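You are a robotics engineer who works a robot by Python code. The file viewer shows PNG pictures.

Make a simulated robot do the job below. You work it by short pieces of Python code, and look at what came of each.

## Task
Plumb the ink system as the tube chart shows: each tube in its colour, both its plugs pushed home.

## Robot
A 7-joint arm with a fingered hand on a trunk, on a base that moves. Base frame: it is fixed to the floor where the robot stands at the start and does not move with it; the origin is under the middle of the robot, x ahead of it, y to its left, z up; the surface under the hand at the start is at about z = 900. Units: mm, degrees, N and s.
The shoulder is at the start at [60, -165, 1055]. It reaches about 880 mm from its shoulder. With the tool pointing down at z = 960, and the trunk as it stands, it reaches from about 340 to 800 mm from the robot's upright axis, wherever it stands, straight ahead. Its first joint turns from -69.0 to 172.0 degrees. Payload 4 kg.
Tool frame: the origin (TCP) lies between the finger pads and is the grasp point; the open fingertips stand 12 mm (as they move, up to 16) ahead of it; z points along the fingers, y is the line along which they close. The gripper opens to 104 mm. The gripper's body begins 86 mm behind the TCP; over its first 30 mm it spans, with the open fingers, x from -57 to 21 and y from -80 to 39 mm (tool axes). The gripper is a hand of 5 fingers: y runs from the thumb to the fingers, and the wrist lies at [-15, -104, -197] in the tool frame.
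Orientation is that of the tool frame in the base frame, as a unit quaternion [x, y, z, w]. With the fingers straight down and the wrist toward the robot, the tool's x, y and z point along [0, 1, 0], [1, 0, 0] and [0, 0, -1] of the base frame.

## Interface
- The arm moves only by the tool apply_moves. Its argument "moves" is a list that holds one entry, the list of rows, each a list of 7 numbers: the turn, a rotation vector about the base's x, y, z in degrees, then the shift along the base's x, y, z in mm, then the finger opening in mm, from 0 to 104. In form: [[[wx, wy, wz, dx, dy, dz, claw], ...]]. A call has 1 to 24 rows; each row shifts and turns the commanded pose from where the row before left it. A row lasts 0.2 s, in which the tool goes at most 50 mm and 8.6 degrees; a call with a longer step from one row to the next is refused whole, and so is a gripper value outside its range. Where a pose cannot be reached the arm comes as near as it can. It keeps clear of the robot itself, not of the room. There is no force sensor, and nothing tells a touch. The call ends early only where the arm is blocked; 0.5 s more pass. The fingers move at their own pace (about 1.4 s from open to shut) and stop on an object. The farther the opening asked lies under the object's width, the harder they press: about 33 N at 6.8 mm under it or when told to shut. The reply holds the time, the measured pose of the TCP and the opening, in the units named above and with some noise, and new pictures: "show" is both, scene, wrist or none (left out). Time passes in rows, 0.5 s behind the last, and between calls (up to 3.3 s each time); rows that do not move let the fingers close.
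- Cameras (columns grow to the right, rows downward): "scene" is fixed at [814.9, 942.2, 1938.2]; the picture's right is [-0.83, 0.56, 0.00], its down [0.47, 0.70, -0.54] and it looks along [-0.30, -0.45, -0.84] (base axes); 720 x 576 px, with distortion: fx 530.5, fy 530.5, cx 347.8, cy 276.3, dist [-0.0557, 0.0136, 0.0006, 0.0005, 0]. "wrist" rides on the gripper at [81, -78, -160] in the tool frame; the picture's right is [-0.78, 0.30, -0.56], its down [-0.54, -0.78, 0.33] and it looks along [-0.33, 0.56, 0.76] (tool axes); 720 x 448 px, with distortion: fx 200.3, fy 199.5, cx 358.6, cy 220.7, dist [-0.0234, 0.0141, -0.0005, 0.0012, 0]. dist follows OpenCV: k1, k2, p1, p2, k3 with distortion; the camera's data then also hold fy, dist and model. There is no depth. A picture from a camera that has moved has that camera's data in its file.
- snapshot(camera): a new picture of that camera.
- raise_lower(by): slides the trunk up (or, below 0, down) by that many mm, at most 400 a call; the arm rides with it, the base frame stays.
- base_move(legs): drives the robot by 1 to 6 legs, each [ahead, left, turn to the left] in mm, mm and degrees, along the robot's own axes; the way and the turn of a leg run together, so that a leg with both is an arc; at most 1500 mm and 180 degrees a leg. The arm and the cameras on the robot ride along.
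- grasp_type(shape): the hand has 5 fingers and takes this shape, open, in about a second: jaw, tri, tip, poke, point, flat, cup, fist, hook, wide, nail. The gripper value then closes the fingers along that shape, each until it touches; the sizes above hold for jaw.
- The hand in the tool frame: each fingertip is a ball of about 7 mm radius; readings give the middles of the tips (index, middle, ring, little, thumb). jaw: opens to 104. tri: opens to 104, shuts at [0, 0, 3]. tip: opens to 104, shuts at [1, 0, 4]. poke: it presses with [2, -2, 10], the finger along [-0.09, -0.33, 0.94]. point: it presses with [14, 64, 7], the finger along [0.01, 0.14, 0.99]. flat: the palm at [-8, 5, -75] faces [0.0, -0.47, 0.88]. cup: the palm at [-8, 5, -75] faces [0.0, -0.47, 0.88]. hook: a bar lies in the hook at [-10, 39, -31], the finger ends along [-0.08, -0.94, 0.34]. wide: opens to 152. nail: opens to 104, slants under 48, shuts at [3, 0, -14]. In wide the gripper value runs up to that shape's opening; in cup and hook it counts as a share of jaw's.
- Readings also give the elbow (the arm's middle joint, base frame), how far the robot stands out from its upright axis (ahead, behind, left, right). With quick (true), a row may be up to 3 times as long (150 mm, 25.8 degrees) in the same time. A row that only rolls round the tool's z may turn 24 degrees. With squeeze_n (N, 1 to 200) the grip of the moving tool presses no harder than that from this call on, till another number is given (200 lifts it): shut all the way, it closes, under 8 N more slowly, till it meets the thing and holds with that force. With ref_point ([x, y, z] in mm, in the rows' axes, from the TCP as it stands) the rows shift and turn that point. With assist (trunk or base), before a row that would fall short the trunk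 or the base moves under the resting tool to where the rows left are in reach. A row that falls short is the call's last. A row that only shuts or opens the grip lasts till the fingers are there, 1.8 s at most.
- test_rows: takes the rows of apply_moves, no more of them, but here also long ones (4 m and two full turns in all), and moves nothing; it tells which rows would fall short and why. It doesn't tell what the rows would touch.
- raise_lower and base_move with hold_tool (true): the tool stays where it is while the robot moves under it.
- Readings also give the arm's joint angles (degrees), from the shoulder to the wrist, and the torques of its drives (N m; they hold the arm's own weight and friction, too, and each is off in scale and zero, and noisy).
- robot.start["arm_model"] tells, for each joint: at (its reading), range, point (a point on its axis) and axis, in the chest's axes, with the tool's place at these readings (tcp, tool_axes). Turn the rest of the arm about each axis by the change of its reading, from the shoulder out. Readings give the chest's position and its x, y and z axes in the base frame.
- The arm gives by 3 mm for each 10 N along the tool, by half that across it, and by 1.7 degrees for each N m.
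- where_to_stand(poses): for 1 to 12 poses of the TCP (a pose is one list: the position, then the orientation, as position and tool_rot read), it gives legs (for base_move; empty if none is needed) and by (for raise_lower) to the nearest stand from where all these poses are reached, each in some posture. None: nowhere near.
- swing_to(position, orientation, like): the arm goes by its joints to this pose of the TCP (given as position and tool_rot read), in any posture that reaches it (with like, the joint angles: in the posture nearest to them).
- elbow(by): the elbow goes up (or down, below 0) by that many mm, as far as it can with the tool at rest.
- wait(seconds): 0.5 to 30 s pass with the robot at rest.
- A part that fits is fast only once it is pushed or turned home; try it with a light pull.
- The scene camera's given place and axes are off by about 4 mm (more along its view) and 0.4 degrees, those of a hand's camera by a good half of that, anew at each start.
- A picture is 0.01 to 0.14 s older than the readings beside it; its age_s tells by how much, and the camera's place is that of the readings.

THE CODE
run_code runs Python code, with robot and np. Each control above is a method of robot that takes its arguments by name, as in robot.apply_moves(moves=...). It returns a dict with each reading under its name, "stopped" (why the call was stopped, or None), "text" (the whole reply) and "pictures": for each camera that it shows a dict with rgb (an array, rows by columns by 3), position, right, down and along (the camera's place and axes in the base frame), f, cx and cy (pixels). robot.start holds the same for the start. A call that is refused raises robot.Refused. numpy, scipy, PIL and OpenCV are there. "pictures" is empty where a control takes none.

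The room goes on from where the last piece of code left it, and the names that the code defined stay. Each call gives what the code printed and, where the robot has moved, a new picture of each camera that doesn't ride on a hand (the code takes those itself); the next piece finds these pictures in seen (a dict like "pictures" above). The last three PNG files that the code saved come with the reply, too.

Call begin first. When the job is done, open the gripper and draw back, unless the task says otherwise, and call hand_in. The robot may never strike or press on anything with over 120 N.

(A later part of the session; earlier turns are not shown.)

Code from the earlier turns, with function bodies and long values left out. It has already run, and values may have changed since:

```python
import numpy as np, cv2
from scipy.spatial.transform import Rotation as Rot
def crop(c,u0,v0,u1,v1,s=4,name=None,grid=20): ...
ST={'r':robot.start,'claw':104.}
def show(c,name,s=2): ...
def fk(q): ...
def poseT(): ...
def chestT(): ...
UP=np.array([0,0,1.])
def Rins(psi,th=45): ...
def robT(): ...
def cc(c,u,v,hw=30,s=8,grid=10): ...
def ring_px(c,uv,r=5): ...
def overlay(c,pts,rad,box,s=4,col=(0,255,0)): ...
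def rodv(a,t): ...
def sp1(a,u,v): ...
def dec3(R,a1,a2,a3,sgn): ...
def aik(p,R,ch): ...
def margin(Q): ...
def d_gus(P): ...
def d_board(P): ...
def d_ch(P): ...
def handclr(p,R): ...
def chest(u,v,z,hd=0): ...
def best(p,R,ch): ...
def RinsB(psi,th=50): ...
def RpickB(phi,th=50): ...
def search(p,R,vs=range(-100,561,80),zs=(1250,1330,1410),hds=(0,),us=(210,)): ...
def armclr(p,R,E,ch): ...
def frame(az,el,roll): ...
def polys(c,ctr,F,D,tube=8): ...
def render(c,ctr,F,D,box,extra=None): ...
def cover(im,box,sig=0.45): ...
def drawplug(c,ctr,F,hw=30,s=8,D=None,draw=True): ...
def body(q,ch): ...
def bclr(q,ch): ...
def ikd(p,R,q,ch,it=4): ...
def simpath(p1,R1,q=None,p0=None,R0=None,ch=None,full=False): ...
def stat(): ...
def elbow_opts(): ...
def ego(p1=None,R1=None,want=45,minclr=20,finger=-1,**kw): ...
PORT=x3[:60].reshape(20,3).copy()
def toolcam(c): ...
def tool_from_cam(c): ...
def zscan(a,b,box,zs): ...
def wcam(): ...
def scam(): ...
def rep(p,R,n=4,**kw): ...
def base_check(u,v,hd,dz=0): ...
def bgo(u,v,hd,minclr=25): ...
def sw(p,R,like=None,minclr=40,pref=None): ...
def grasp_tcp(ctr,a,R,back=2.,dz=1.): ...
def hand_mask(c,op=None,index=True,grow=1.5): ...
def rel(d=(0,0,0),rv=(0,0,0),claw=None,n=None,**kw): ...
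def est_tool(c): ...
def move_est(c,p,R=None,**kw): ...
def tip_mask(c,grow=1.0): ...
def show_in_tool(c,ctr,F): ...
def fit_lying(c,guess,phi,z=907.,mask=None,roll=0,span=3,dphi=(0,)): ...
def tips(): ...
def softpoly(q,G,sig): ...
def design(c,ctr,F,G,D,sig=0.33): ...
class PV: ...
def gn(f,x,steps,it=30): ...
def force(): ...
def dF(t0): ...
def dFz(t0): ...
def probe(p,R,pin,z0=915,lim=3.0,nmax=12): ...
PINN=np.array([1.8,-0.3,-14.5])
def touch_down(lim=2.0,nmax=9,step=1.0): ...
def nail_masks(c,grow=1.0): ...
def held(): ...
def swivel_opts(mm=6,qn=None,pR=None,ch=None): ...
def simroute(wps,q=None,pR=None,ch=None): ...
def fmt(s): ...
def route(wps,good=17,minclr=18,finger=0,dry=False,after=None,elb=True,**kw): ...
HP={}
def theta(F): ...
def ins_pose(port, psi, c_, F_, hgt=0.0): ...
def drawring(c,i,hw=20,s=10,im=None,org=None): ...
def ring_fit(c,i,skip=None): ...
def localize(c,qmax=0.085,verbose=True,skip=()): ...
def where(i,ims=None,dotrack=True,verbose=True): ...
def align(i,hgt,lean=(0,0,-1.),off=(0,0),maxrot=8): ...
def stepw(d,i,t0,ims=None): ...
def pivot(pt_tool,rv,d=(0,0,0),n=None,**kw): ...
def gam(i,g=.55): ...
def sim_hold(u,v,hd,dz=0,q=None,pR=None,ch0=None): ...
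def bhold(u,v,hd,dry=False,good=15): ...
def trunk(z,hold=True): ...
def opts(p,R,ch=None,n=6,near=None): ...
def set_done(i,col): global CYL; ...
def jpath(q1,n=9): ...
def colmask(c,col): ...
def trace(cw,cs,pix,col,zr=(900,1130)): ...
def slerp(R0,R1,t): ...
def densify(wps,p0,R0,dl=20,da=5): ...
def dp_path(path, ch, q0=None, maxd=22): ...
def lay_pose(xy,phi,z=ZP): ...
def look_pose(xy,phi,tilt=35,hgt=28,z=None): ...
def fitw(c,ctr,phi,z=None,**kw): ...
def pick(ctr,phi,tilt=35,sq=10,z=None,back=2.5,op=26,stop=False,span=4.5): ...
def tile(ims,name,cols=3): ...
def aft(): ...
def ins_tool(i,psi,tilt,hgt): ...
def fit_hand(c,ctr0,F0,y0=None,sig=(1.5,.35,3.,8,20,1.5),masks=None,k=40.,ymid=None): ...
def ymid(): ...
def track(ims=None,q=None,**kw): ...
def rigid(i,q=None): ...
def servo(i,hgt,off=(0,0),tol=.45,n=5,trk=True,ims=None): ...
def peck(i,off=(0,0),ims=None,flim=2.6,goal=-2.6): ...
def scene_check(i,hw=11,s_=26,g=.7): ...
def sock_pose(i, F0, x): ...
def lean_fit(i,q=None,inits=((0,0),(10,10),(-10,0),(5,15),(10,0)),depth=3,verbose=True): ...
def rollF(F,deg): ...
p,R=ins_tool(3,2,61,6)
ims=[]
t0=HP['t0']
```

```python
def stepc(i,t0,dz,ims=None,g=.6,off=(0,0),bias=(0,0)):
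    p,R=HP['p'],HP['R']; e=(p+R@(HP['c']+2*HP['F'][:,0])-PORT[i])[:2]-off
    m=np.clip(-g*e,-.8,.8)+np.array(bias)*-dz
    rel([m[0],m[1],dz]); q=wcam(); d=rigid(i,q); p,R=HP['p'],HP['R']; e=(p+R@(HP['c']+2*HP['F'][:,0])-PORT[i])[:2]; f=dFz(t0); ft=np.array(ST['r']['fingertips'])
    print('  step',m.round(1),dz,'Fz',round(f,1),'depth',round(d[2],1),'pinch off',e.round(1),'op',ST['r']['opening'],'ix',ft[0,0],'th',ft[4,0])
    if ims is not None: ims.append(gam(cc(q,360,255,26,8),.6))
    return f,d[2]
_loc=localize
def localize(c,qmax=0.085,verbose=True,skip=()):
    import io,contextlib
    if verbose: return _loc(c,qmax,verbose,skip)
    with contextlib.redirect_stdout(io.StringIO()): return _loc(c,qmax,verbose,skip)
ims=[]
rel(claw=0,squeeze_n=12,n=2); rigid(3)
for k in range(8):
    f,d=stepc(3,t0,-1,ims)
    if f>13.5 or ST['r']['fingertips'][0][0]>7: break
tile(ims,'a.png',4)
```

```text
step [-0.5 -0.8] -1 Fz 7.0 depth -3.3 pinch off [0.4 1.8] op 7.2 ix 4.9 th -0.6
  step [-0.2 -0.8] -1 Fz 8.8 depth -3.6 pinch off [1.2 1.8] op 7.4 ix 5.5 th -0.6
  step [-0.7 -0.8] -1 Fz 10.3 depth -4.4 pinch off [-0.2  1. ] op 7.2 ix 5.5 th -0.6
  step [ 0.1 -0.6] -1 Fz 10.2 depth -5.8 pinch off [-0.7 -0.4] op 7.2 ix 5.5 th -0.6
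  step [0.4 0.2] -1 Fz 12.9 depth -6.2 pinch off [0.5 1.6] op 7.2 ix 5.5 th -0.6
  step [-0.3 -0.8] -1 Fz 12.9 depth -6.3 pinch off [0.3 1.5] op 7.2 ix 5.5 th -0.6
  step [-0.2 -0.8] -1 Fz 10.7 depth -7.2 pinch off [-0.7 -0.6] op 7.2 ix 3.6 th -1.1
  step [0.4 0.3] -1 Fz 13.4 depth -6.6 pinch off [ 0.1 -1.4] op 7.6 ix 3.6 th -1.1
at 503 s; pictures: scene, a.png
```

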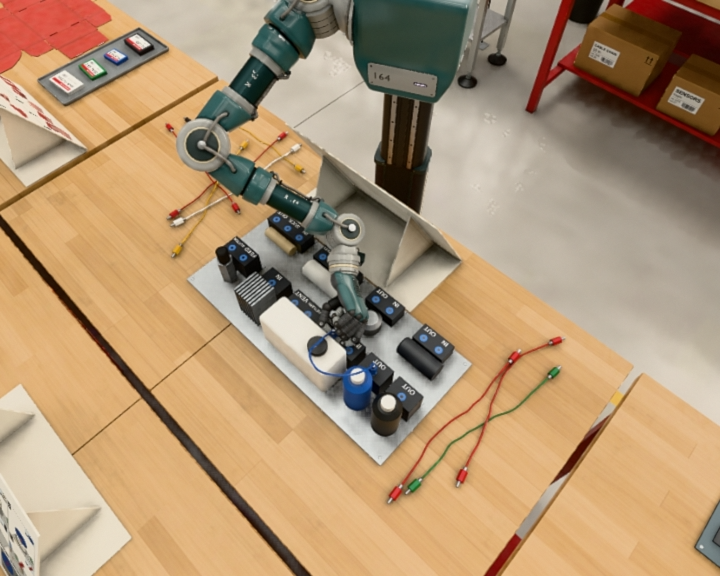

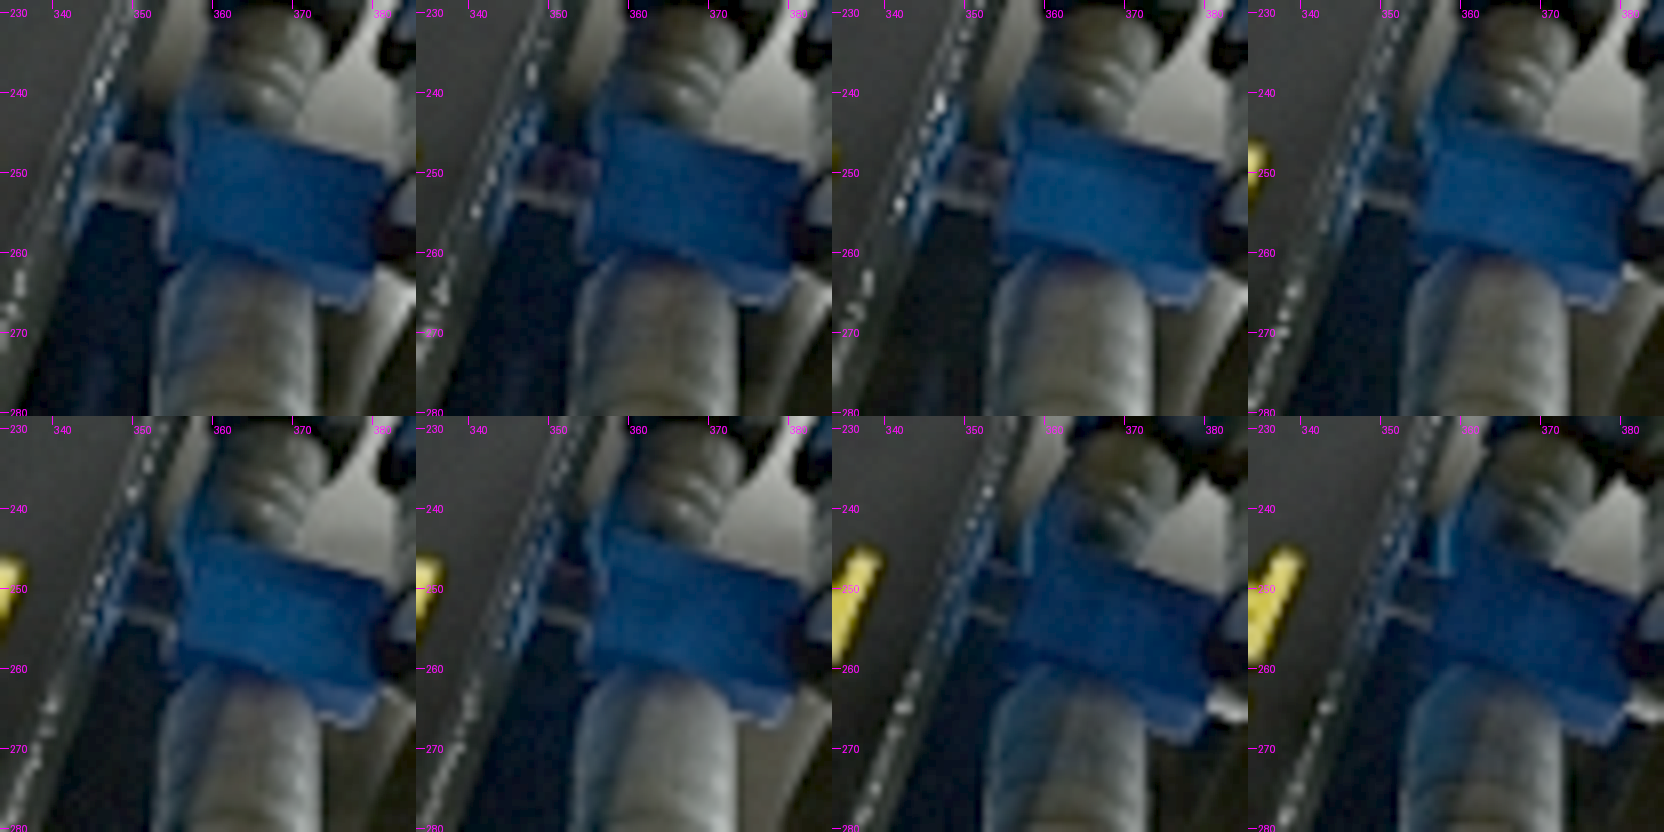

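```python
ims=[]
for k in range(8):
    f,d=stepc(3,t0,-1,ims,g=.45,off=(0,-.5))
    if f>17 or ST['r']['fingertips'][0][0]>7: break
tile(ims,'a.png',4)
```

```text
step [-0.   0.4] -1 Fz 13.1 depth -8.7 pinch off [-0.4 -1.2] op 7.6 ix 3.6 th -1.1
  step [0.2 0.3] -1 Fz 16.0 depth -9.5 pinch off [-0.6 -0.9] op 7.6 ix 3.6 th -1.1
  step [0.3 0.2] -1 Fz 15.2 depth -9.7 pinch off [-0.4 -0.7] op 7.7 ix 3.6 th -1.1
  step [0.2 0.1] -1 Fz 16.9 depth -9.7 pinch off [ 0.4 -0.1] op 7.9 ix 3.6 th -1.7
  step [-0.2 -0.2] -1 Fz 17.1 depth -10.0 pinch off [0.6 0. ] op 7.9 ix 3.6 th -1.7
at 505 s; pictures: scene, a.png
```

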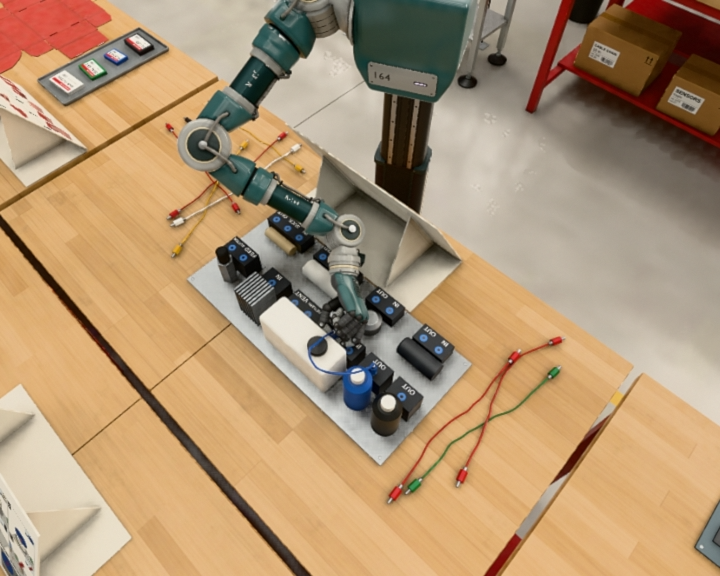

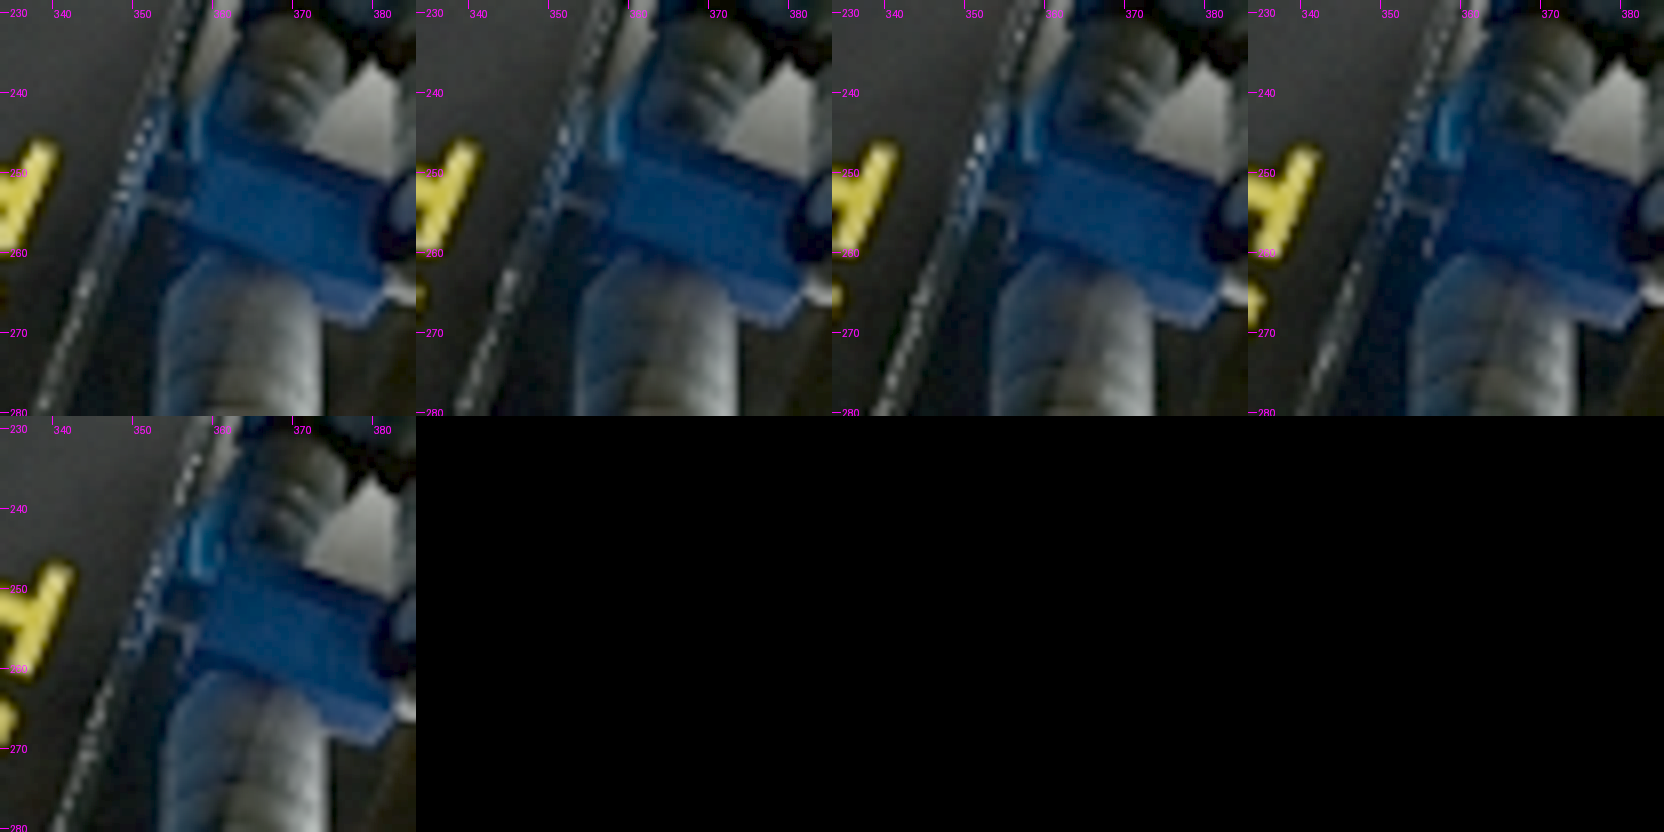

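```python
ims=[]
rel(claw=0,squeeze_n=18,n=2); print(tips()); rigid(3)
for k in range(7):
    f,d=stepc(3,t0,-1,ims,g=.45,off=(0,-.5))
    if f>24 or ST['r']['fingertips'][0][0]>7: break
ims.append(gam(cc(wcam(),360,235,70,3),.6))
tile(ims,'a.png',4)
```

```text
(7.9, [3.7, 9.7, -14.0], [-2.7, -11.5, -16.5])
  step [-0.2 -0.4] -1 Fz 17.7 depth -11.4 pinch off [0.4 0.5] op 7.8 ix 3.7 th -2.7
  step [-0.2 -0.5] -1 Fz 20.2 depth -10.8 pinch off [-0.1  1.1] op 7.8 ix 3.7 th -2.7
  step [ 0.  -0.7] -1 Fz 22.0 depth -11.2 pinch off [-0.2  0.5] op 7.9 ix 2.7 th -2.5
  step [ 0.1 -0.5] -1 Fz 24.2 depth -11.7 pinch off [ 0.1 -0.7] op 7.9 ix 2.7 th -2.5
at 507 s; pictures: scene, a.png
```

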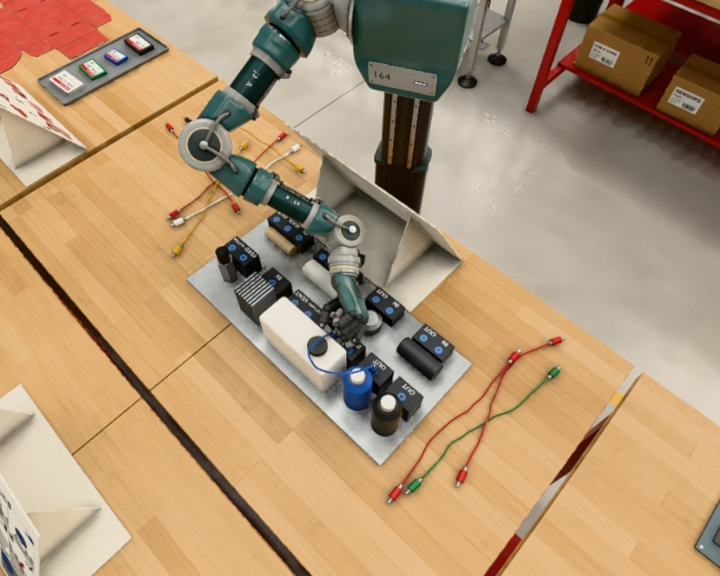

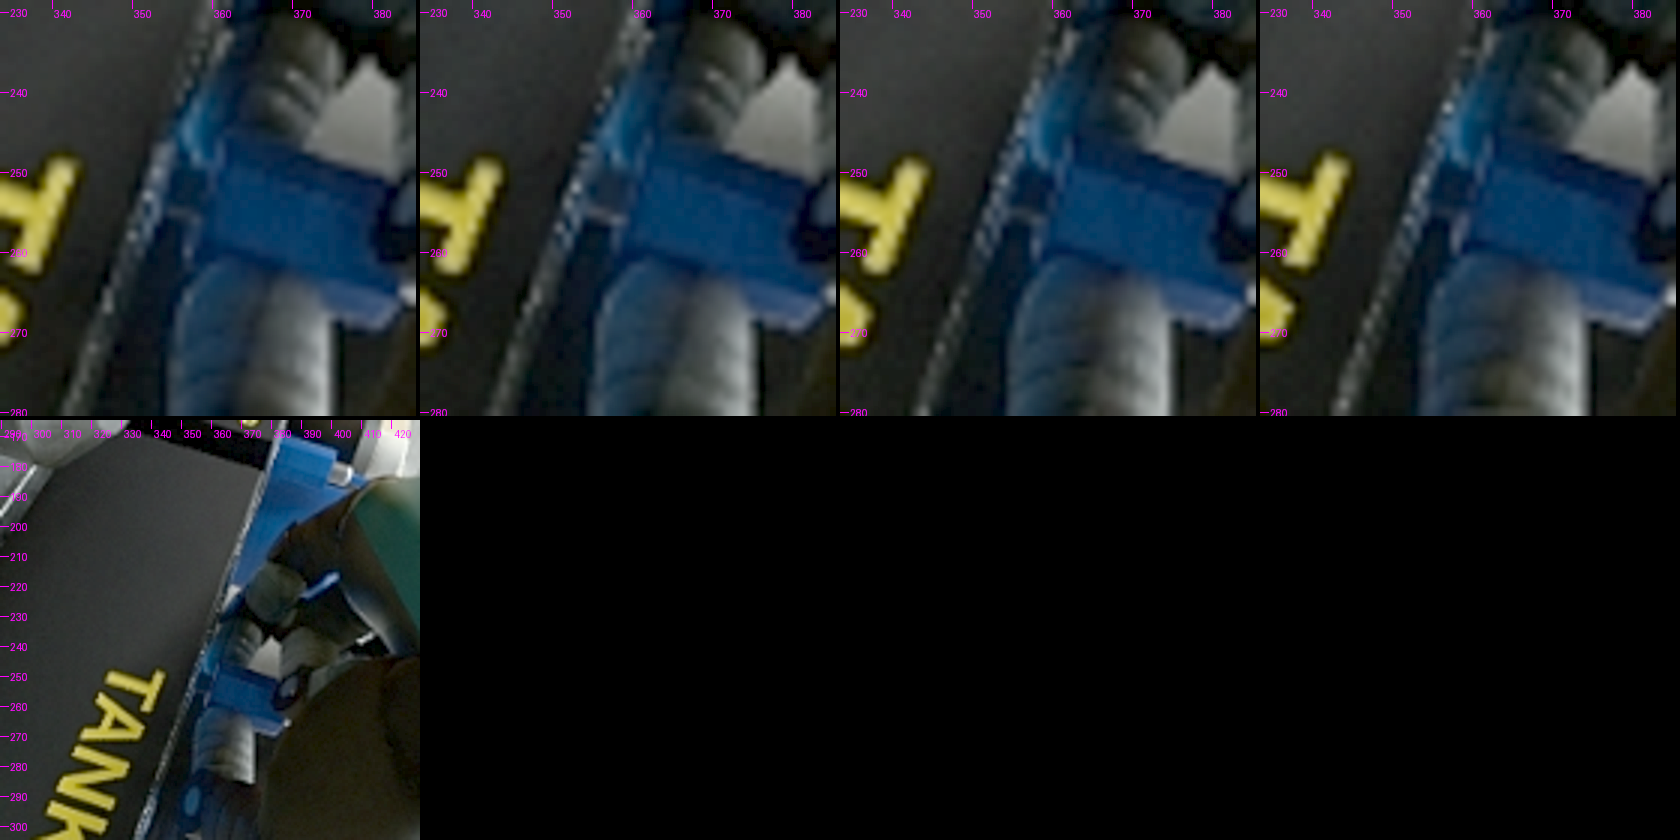

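```python
ims=[]
for k in range(12):
    f,d=stepc(3,t0,2.0 if f>8 else 1.0,ims,g=.5,off=(0,-.3))
    if f<3: break
ims=ims[-3:]
ims.append(gam(cc(wcam(),360,235,70,3),.6))
tile(ims,'a.png',4)
```

```text
step [-0.   0.2] 2.0 Fz 21.3 depth -10.8 pinch off [ 0.1 -0.8] op 7.9 ix 2.7 th -0.9
  step [-0.1  0.3] 2.0 Fz 17.2 depth -10.0 pinch off [ 0.1 -1.2] op 7.9 ix 2.7 th -0.9
  step [-0.   0.4] 2.0 Fz 13.5 depth -11.0 pinch off [ 0.  -0.8] op 7.9 ix 2.7 th -0.3
  step [-0.   0.2] 2.0 Fz 10.3 depth -9.9 pinch off [ 0.8 -1.4] op 7.8 ix 2.7 th 1.4
  step [-0.4  0.5] 2.0 Fz 6.2 depth -9.6 pinch off [ 0.7 -1.7] op 7.6 ix 3.3 th 1.4
  step [-0.3  0.7] 1.0 Fz 5.5 depth -9.5 pinch off [ 0.4 -1.7] op 7.7 ix 3.3 th 1.4
  step [-0.2  0.7] 1.0 Fz 2.4 depth -8.9 pinch off [-2.1 -1.4] op 7.0 ix 3.1 th 1.4
at 511 s; pictures: scene, a.png
```

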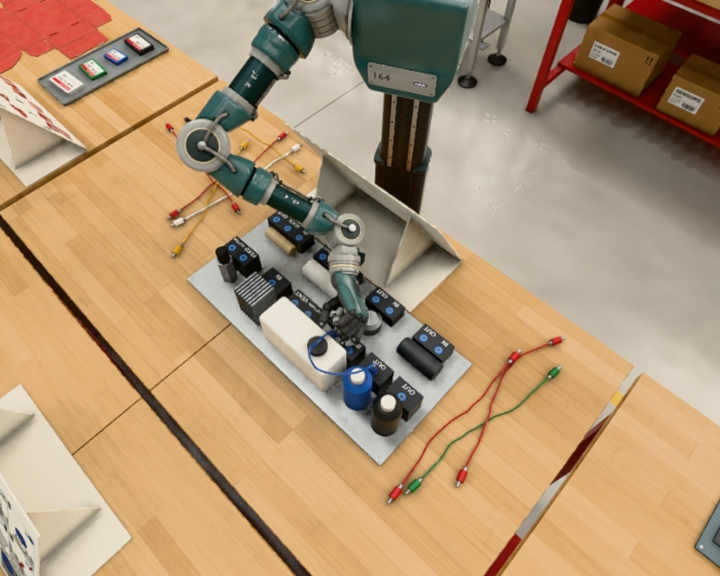

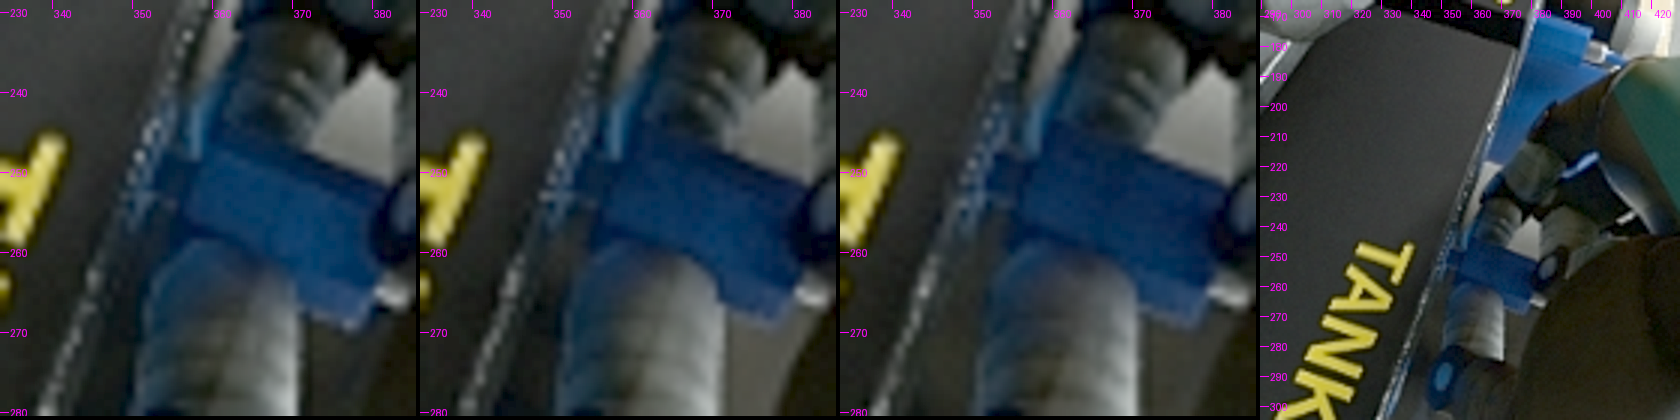

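```python
ims=[]
rel(claw=0,squeeze_n=3,n=2); print(tips()); ims.append(gam(cc(wcam(),360,255,26,8),.6))
rel(claw=18,n=2); print(tips()); ims.append(gam(cc(wcam(),360,255,26,8),.6))
rel([-1,0,7]); rel(); print(tips()); print(rigid(3)); ims.append(gam(cc(HP['ql'],355,255,26,8),.6))
tile(ims,'a.png',4)
```

```text
(7.7, [4.2, 10.9, -13.8], [1.2, -13.8, -16.4])
(18.1, [2.8, 16.6, -12.8], [2.0, -17.4, -15.8])
(18.0, [2.8, 16.6, -12.8], [2.0, -17.4, -15.8])
[-4.13 -2.94 -0.89]
at 515 s; pictures: scene, a.png
```

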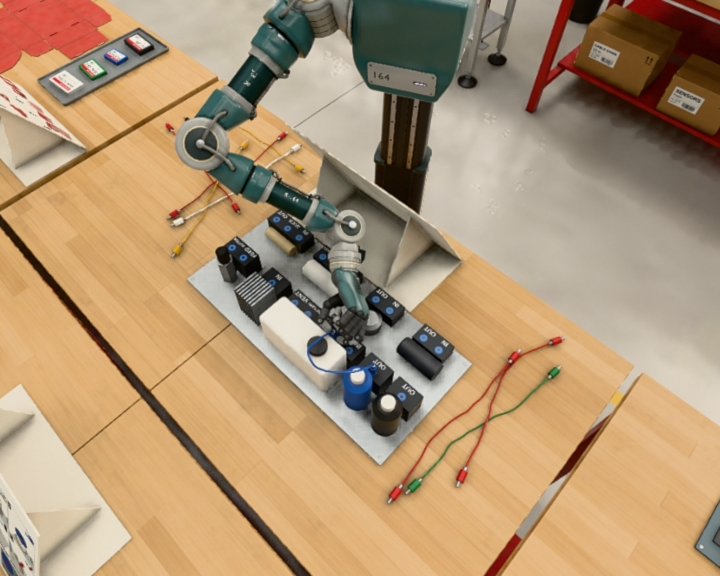

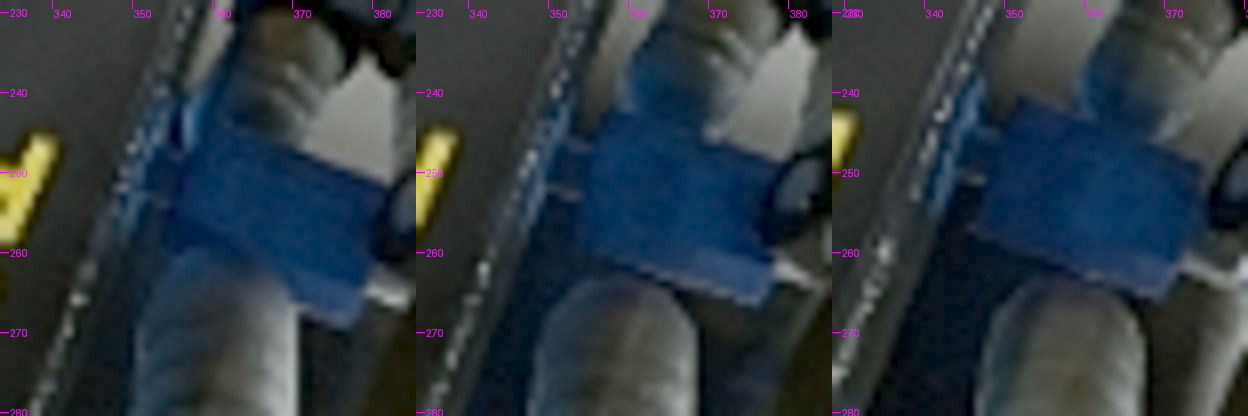

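```python
TM=np.array([2.6,-.9,-14.6])
def pin_to(i,hgt,fwd=1.0,n=5,tol=.6):
    for k in range(n):
        rigid(i); p,R=HP['p'],HP['R']; h=R[:,2]*[1,1,0]; h/=np.linalg.norm(h); e=PORT[i]+hgt*UP+fwd*h-(p+R@TM); print('  pin err',e)
        if np.linalg.norm(e[:2])<tol and abs(e[2])<1: break
        if k<n-1: rel(e*.85)
def set_from_port(i,depth):
    rigid(i); p,R=HP['p'],HP['R']; a=R.T@-UP; tip=R.T@(PORT[i]-depth*UP-p); F=HP['F']; ax=np.cross(F[:,0],a); F=Rot.from_rotvec(ax).as_matrix()@F
    HP.update(tip=tip,c=tip-22*a,F=F)
ims=[]
pin_to(3,17.5,1.5); ims.append(gam(cc(HP['ql'],355,255,26,8),.6)); t0=force()[0]
rel(claw=0,squeeze_n=16); rel(n=2); print(tips(),dF(t0)); set_from_port(3,7.5); print(HP['c'],HP['tip']); ims.append(gam(cc(HP['ql'],355,255,26,8),.6))
tile(ims,'a.png',4)
```

```text
pin err [ 1.21  1.6  -1.07]
  pin err [ 1.81  0.97 -0.13]
  pin err [ 0.74 -0.23  0.4 ]
  pin err [-0.27 -0.36 -0.07]
(8.9, [3.8, 11.1, -14.3], [2.9, -11.7, -15.8]) [1.71 1.38 0.82]
[  5.95  -0.79 -14.95] [25.21 -0.76 -4.31]
at 519 s; pictures: scene, a.png
```

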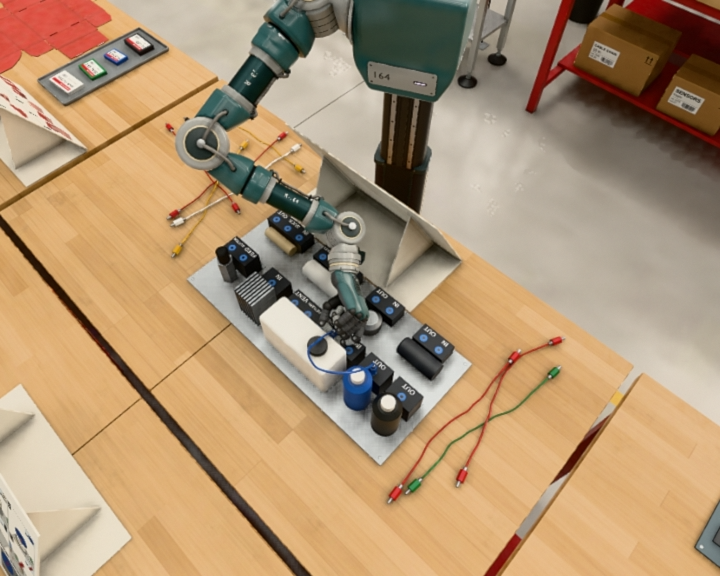

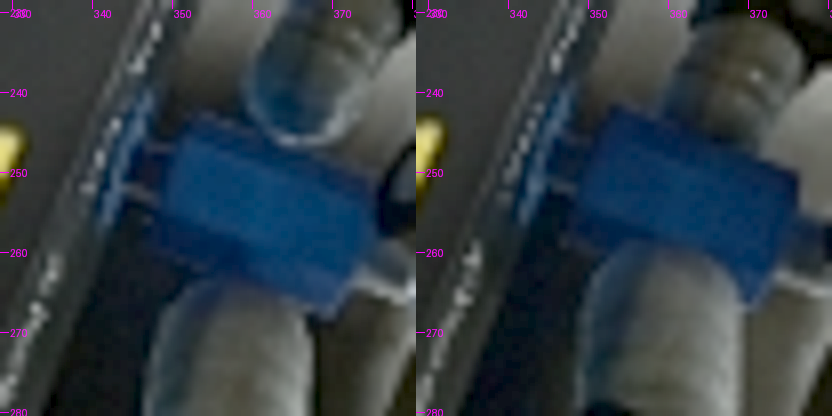

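```python
ims=[]
for k in range(16):
    f,d=stepc(3,t0,-1.3,ims,g=.45,off=(0,0),bias=(-.05,-.15))
    if f>22 or ST['r']['fingertips'][0][0]>7: break
tile(ims[-8:],'a.png',4)
```

```text
step [-0.1 -0.2] -1.3 Fz 3.4 depth -7.9 pinch off [-0.  -0.2] op 9.0 ix 3.8 th 3.0
  step [-0.  -0.1] -1.3 Fz 5.6 depth -8.2 pinch off [ 0.1 -0.1] op 8.6 ix 3.8 th 2.3
  step [-0.1 -0.2] -1.3 Fz 7.8 depth -8.8 pinch off [1.6 1.1] op 8.6 ix 3.8 th 2.3
  step [-0.8 -0.7] -1.3 Fz 9.7 depth -9.1 pinch off [1.3 0.5] op 8.7 ix 3.6 th 2.3
  step [-0.7 -0.4] -1.3 Fz 11.5 depth -9.2 pinch off [1.1 0.4] op 8.7 ix 3.6 th 2.3
  step [-0.6 -0.4] -1.3 Fz 13.8 depth -11.1 pinch off [0.6 0.6] op 8.7 ix 3.6 th 1.7
  step [-0.3 -0.5] -1.3 Fz 15.3 depth -11.3 pinch off [1.4 0.9] op 8.7 ix 3.6 th 1.7
  step [-0.7 -0.6] -1.3 Fz 12.5 depth -13.7 pinch off [0.7 1. ] op 8.7 ix 3.6 th 2.9
  step [-0.4 -0.7] -1.3 Fz 14.0 depth -14.0 pinch off [0.7 0.9] op 9.1 ix 2.9 th 2.9
  step [-0.4 -0.6] -1.3 Fz 15.6 depth -13.4 pinch off [-0.9 -0.8] op 9.2 ix 2.9 th 1.8
  step [0.3 0.2] -1.3 Fz 18.6 depth -13.6 pinch off [-0.5 -0.4] op 9.4 ix 2.9 th 1.8
  step [ 0.1 -0. ] -1.3 Fz 19.9 depth -13.8 pinch off [-0.5 -0.4] op 9.4 ix 2.9 th 1.8
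  step [ 0.2 -0. ] -1.3 Fz 20.8 depth -16.1 pinch off [-0.6 -0.5] op 9.9 ix 2.9 th 1.3
  step [0.2 0. ] -1.3 Fz 20.9 depth -16.2 pinch off [-0.6 -0.1] op 10.3 ix 2.9 th -0.6
  step [ 0.2 -0.1] -1.3 Fz 23.1 depth -16.5 pinch off [-0.5 -0. ] op 10.3 ix 2.9 th -0.6
at 526 s; pictures: scene, a.png
```

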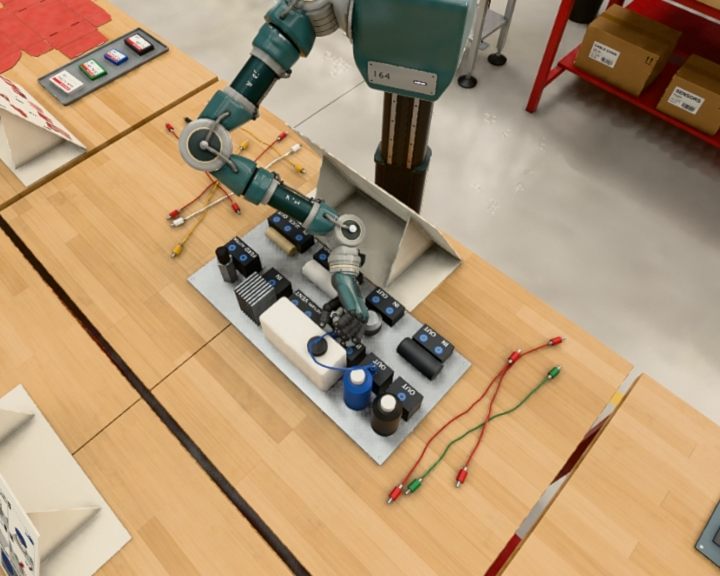

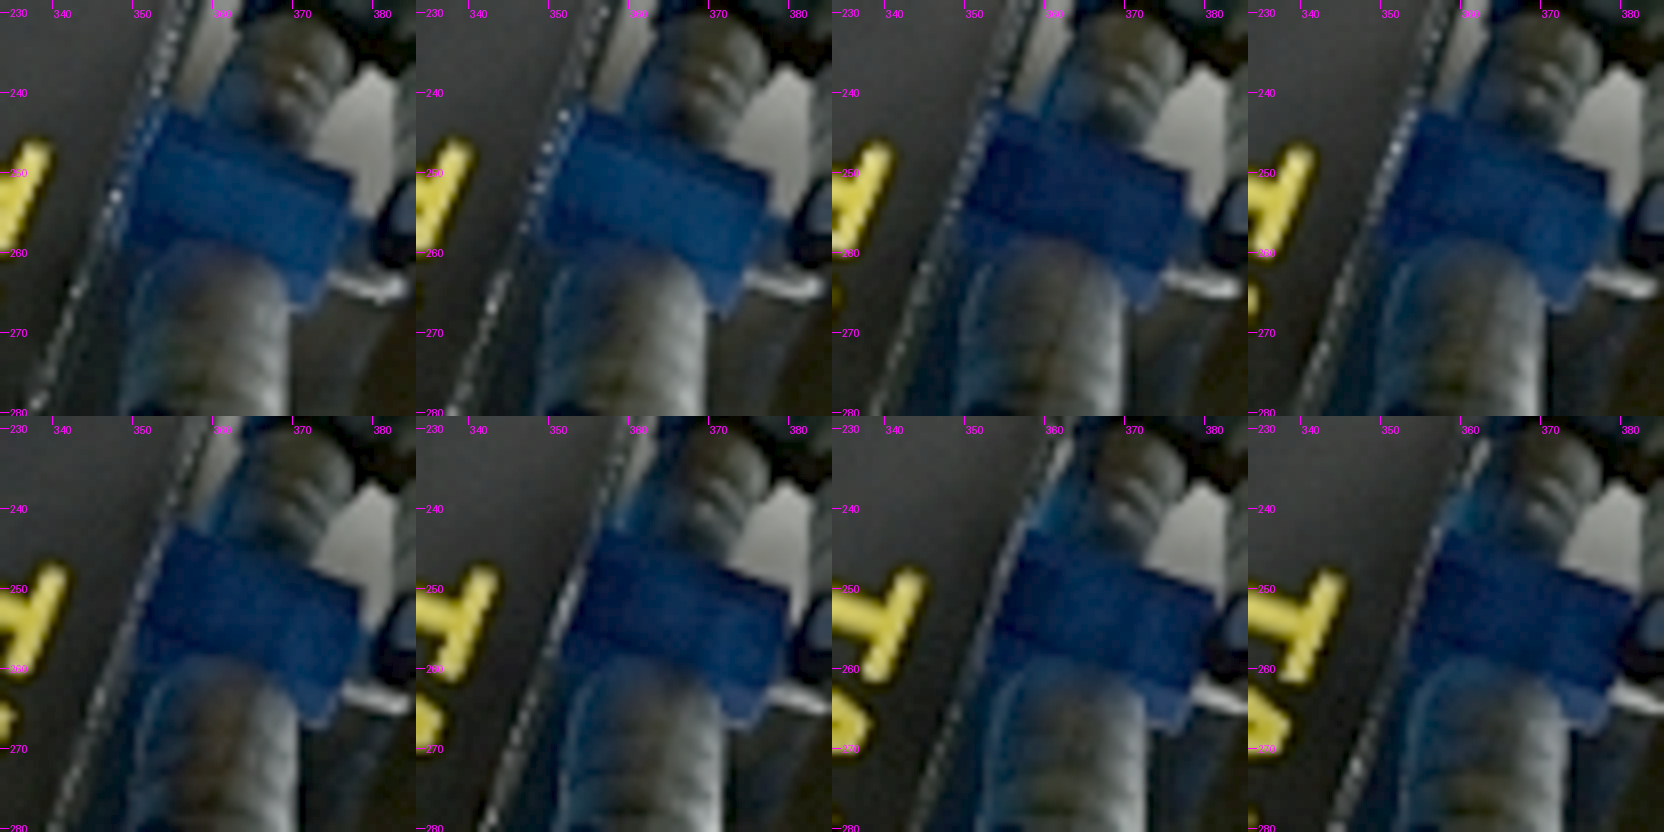

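```python
ims=[]
for k in range(16):
    f,d=stepc(3,t0,2.5 if f>6 else 1.2,ims,g=.5,off=(0,0),bias=(-.05,-.15))
    if f<-4.5: break
ims=ims[-2:]
for k in range(5):
    f,d=stepc(3,t0,-1.0,None,g=.5)
    if f>-1: break
rel(claw=24,n=2); ims.append(gam(cc(wcam(),360,255,26,8),.6))
p,R=poseT(); h=R[:,2]*[1,1,0]; h/=np.linalg.norm(h)
rel(-22*h+[0,0,6]); ims.append(gam(cc(wcam(),355,245,26,8),.6)); rel([0,0,50]-10*h)
set_done(3,'blue')
c=wcam(); tile(ims,'a.png',4); show(c,'b.png'); stat()
```

```text
step [0.4 0.4] 2.5 Fz 18.7 depth -17.4 pinch off [-0.3 -0.7] op 10.3 ix 2.9 th -0.6
  step [0.3 0.7] 2.5 Fz 13.9 depth -17.6 pinch off [0.  0.6] op 9.2 ix 2.9 th -0.6
  step [0.1 0.1] 2.5 Fz 10.5 depth -15.4 pinch off [-0.5 -0.9] op 9.1 ix 2.9 th 0.8
  step [0.4 0.8] 2.5 Fz 6.2 depth -15.8 pinch off [-0.1 -0.4] op 9.1 ix 2.9 th 0.8
  step [0.2 0.6] 2.5 Fz 2.1 depth -15.2 pinch off [ 0.4 -0.6] op 9.3 ix 2.9 th 1.9
  step [-0.1  0.5] 1.2 Fz 1.8 depth -15.1 pinch off [ 0.5 -0.7] op 9.3 ix 2.9 th 1.9
  step [-0.2  0.5] 1.2 Fz -0.3 depth -14.6 pinch off [ 0.8 -0.7] op 9.3 ix 2.9 th 1.9
  step [-0.3  0.5] 1.2 Fz -3.0 depth -14.4 pinch off [ 0.4 -0.7] op 8.8 ix 2.9 th 3.3
  step [-0.1  0.5] 1.2 Fz -5.4 depth -14.1 pinch off [-0.7 -0.3] op 8.5 ix 2.9 th 3.3
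  step [0.4 0.2] -1.0 Fz -7.4 depth -13.2 pinch off [-0.6 -0.7] op 8.4 ix 3.6 th 3.3
  step [0.3 0.3] -1.0 Fz -7.3 depth -12.6 pinch off [-0.1 -0.3] op 8.0 ix 3.6 th 3.3
  step [0.1 0.1] -1.0 Fz -5.9 depth -13.0 pinch off [-0.1  0.2] op 8.1 ix 5.0 th 0.9
  step [ 0.  -0.1] -1.0 Fz -4.9 depth -13.4 pinch off [0.1 1.4] op 8.3 ix 5.0 th 0.9
  step [-0.1 -0.7] -1.0 Fz -4.2 depth -13.9 pinch off [0.2 1.1] op 8.3 ix 5.0 th 0.9
t 535.7 tcp [ 652.15  390.95 1026.3 ] q [  64.   27. -114.  115.  -19.  -76.   34.] elb [ 644.   29. 1257.] open 24.1 clr [ 4. 42.] chest [ 215.  161. 1399.]
at 536 s; pictures: scene, a.png, b.png
```

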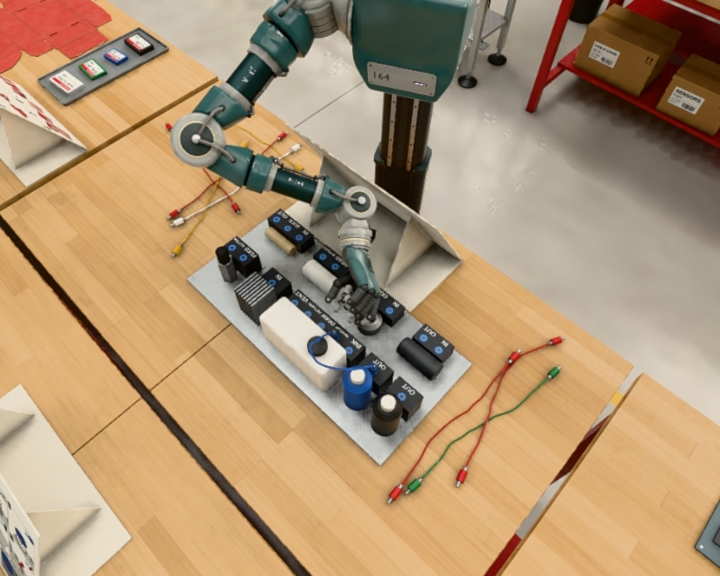

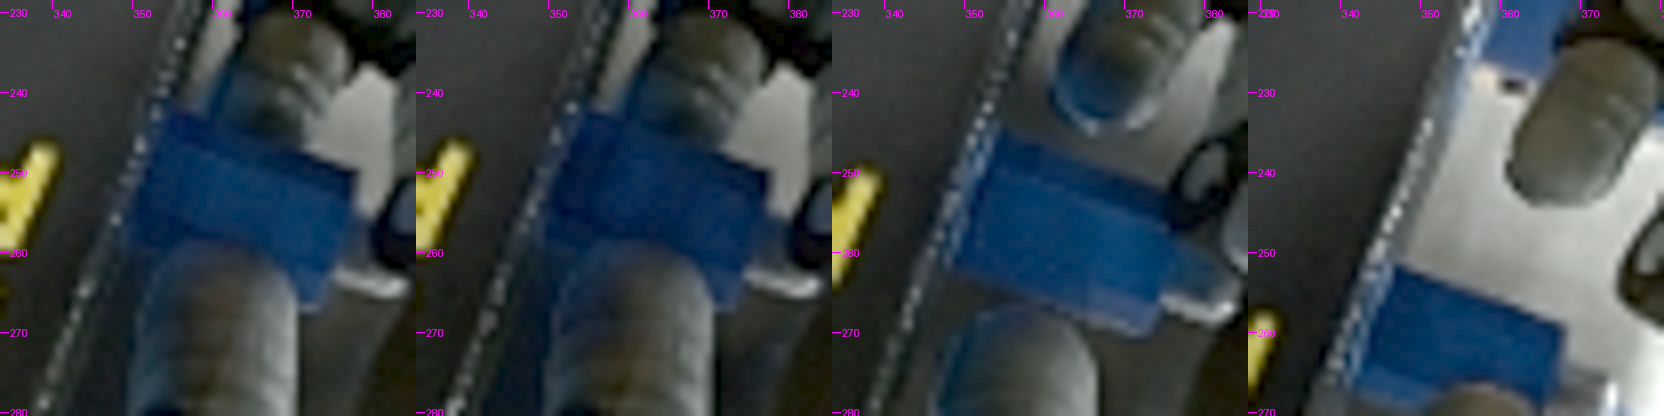

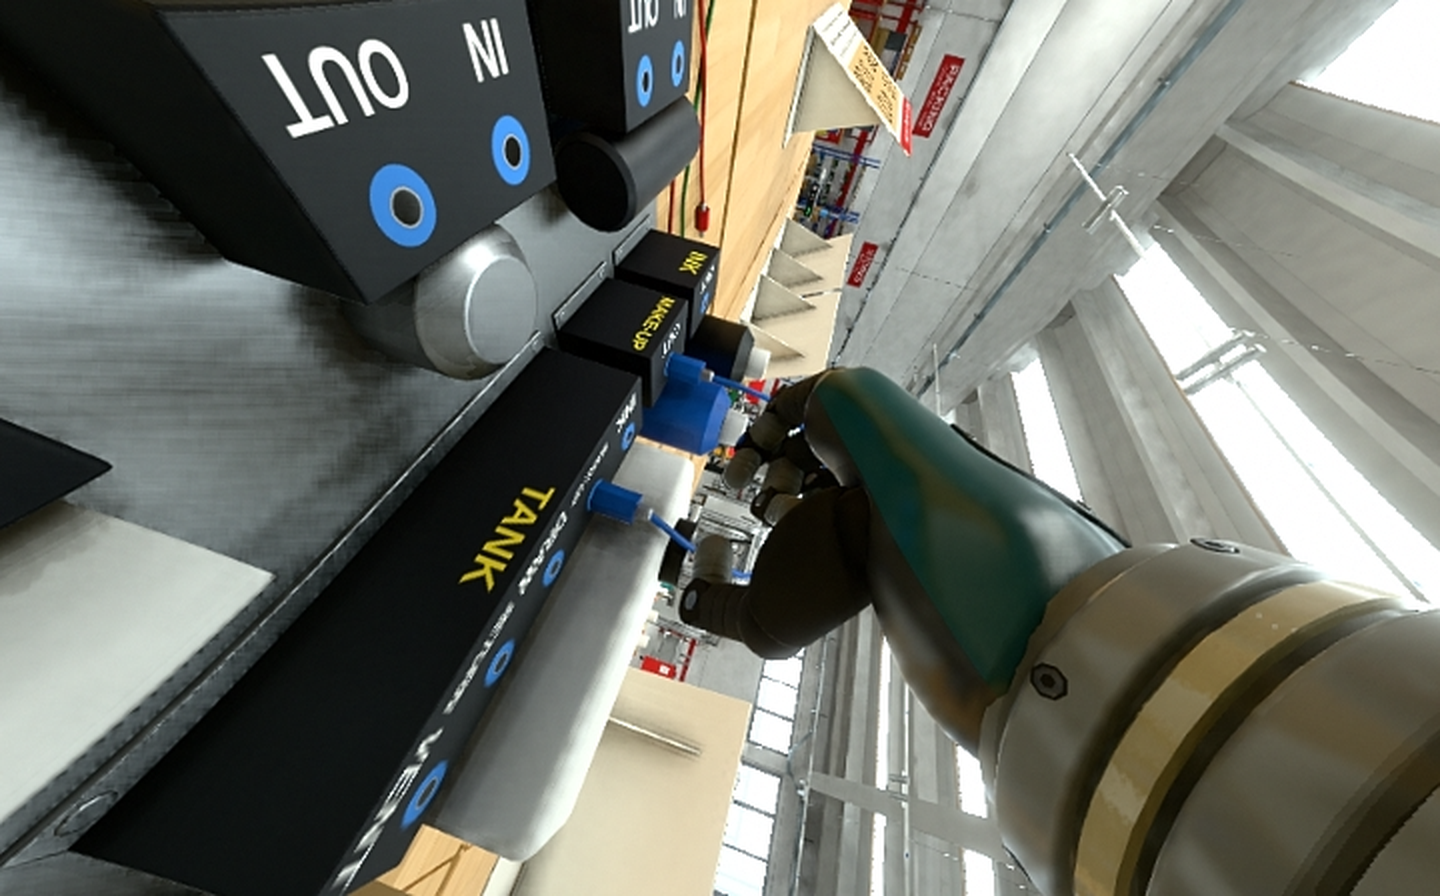

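```python
p,R=poseT()
wps=[(p+[-10,-10,110],R),(np.array([620,250,1250]),slerp(R,Rins(90,20),.5)),(np.array([600,50,1270]),Rins(90,20))]
route(wps,dry=True)
rep(look_pose((440,-45),90)[0],Rins(90,35),hds=(0,25,-25),vs=range(-170,200,60))
```

```text
0 q[ 70.  38. -88. 142.   8. -99.  42.] clr -16 fing 63 marg 2 j6 77 err 12.3 score -100.0
hand clr board 30.0 chart 90.0
  s 35 (210, 190, 1410, 25) [-27.  84. -81. 111.  92.  64.  16.] [ 453. -248. 1357.] clr 127
  s 34 (210, 190, 1410, -25) [ 29.  70. -89. 112.  95.  -2.  -6.] [ 122. -295. 1291.] clr 127
  s 33 (210, -170, 1410, -25) [  30.   17. -114.  113.  -23.  -58.  115.] [ 304. -486. 1121.] clr 127
  s 31 (210, 190, 1410, 0) [  25.   84. -107.  114.   88.   31.   10.] [ 285. -311. 1360.] clr 127
at 536 s; pictures: none, as the robot has not moved
```

```python
p,R=poseT()
wps=[(p+[-10,-10,130],R),(np.array([720,360,1200]),slerp(R,Rins(90,25),.5)),(np.array([740,330,1180]),Rins(90,25))]
s=route(wps,dry=True)
if s['score']>12:
    ok=route(wps)
    print(robT())
```

```text
0 q[ 56.  44. -59. 121.  34. -85.  97.] clr -8 fing 62 marg 12 j6 77 err 0.3 score -3.4
at 536 s; pictures: none, as the robot has not moved
```

```python
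for k in range(1,4):
    s=simroute(wps[:k]); print(fmt(s), fk(s['q'])[2][3]@chestT()[1].T+chestT()[0])
print(swivel_opts()[:8])
```

```text
q[  76.   31. -106.  132.   -3.  -84.   25.] clr -8 fing 62 marg 12 j6 77 err 0.0 score -3.1 [ 668.19   16.48 1320.77]
q[ 70.  39. -79. 125.  19. -85.  58.] clr -8 fing 62 marg 12 j6 77 err 0.3 score -3.4 [ 658.81  -30.54 1308.73]
q[ 56.  44. -59. 121.  34. -85.  97.] clr -8 fing 62 marg 12 j6 77 err 0.3 score -3.4 [ 629.72  -75.3  1264.75]
[]
at 536 s; pictures: none, as the robot has not moved
```

```python
q=np.array(ST['r']['joint angles']); pts,rad=body(q,chestT()); d=d_ch(pts)-rad
for k in np.argsort(d)[:4]: print(k,pts[k].round(),rad[k],d[k].round())
s=scam(); s0=robot.start['pictures']['scene']
tile([crop(s0,280,110,480,330,4),crop(s,280,110,480,330,4)],'a.png',2)
```

```text
36 [ 487.  281. 1135.] 50.0 4.0
15 [ 487.  281. 1135.] 48.0 6.0
14 [ 510.  245. 1152.] 44.0 25.0
38 [ 460.  297. 1034.] 19.0 46.0
at 536 s; pictures: a.png
```

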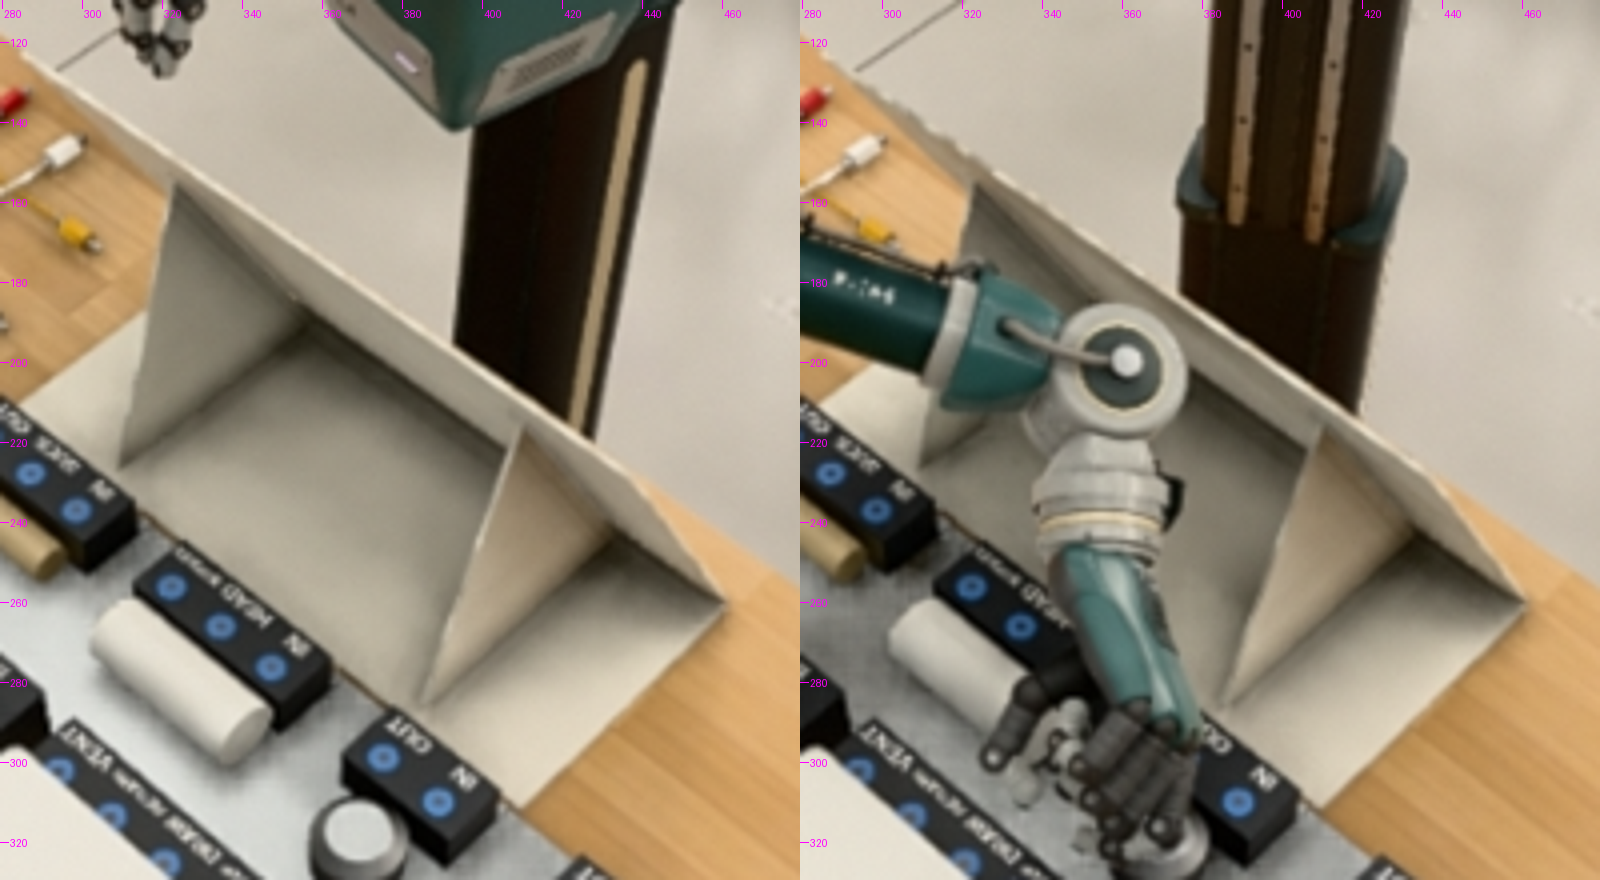

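```python
p,R=poseT(); pin=p+R@PINN
def at_pin(pin,R): return np.array(pin,float)-R@PINN,R
w0=at_pin(pin+[8,0,0],RinsB(2,45))
wps=[w0,at_pin(pin+[12,-5,110],RinsB(5,30)),(np.array([700,360,1200]),slerp(RinsB(5,30),Rins(90,25),.5)),(np.array([740,330,1180]),Rins(90,25))]
for k in range(1,5): print(fmt(simroute(wps[:k])))
s=simroute(wps[:1])
if s['clr']>=3:
    rv=Rot.from_matrix(w0[1]@R.T).as_rotvec(degrees=True); pivot(PINN,rv,d=[8,0,0]); stat()
    route(wps[1:])
```

```text
q[  69.   32. -110.  115.   -1.  -62.   35.] clr 19 fing 37 marg 28 j6 62 err 0.0 score 9.5
q[  87.   39. -104.  122.   36.  -52.   25.] clr 19 fing 37 marg 22 j6 52 err 0.0 score 9.4
q[ 84.  46. -88. 124.  40. -67.  65.] clr 19 fing 37 marg 20 j6 52 err 0.3 score 9.1
q[ 73.  49. -79. 121.  39. -77. 107.] clr 19 fing 37 marg 20 j6 52 err 0.3 score 9.1
t 538.0 tcp [ 657.86  390.83 1021.7 ] q [  68.   32. -109.  116.   -2.  -63.   35.] elb [ 653.    6. 1277.] open 24.1 clr [38. 38.] chest [ 215.  160. 1399.]
t 544.9 tcp [ 739.59  330.53 1179.1 ] q [ 71.  48. -78. 121.  38. -78. 108.] elb [ 647.  -85. 1330.] open 24.1 clr [161. 177.] chest [ 217.  159. 1405.]
at 545 s; pictures: scene
```

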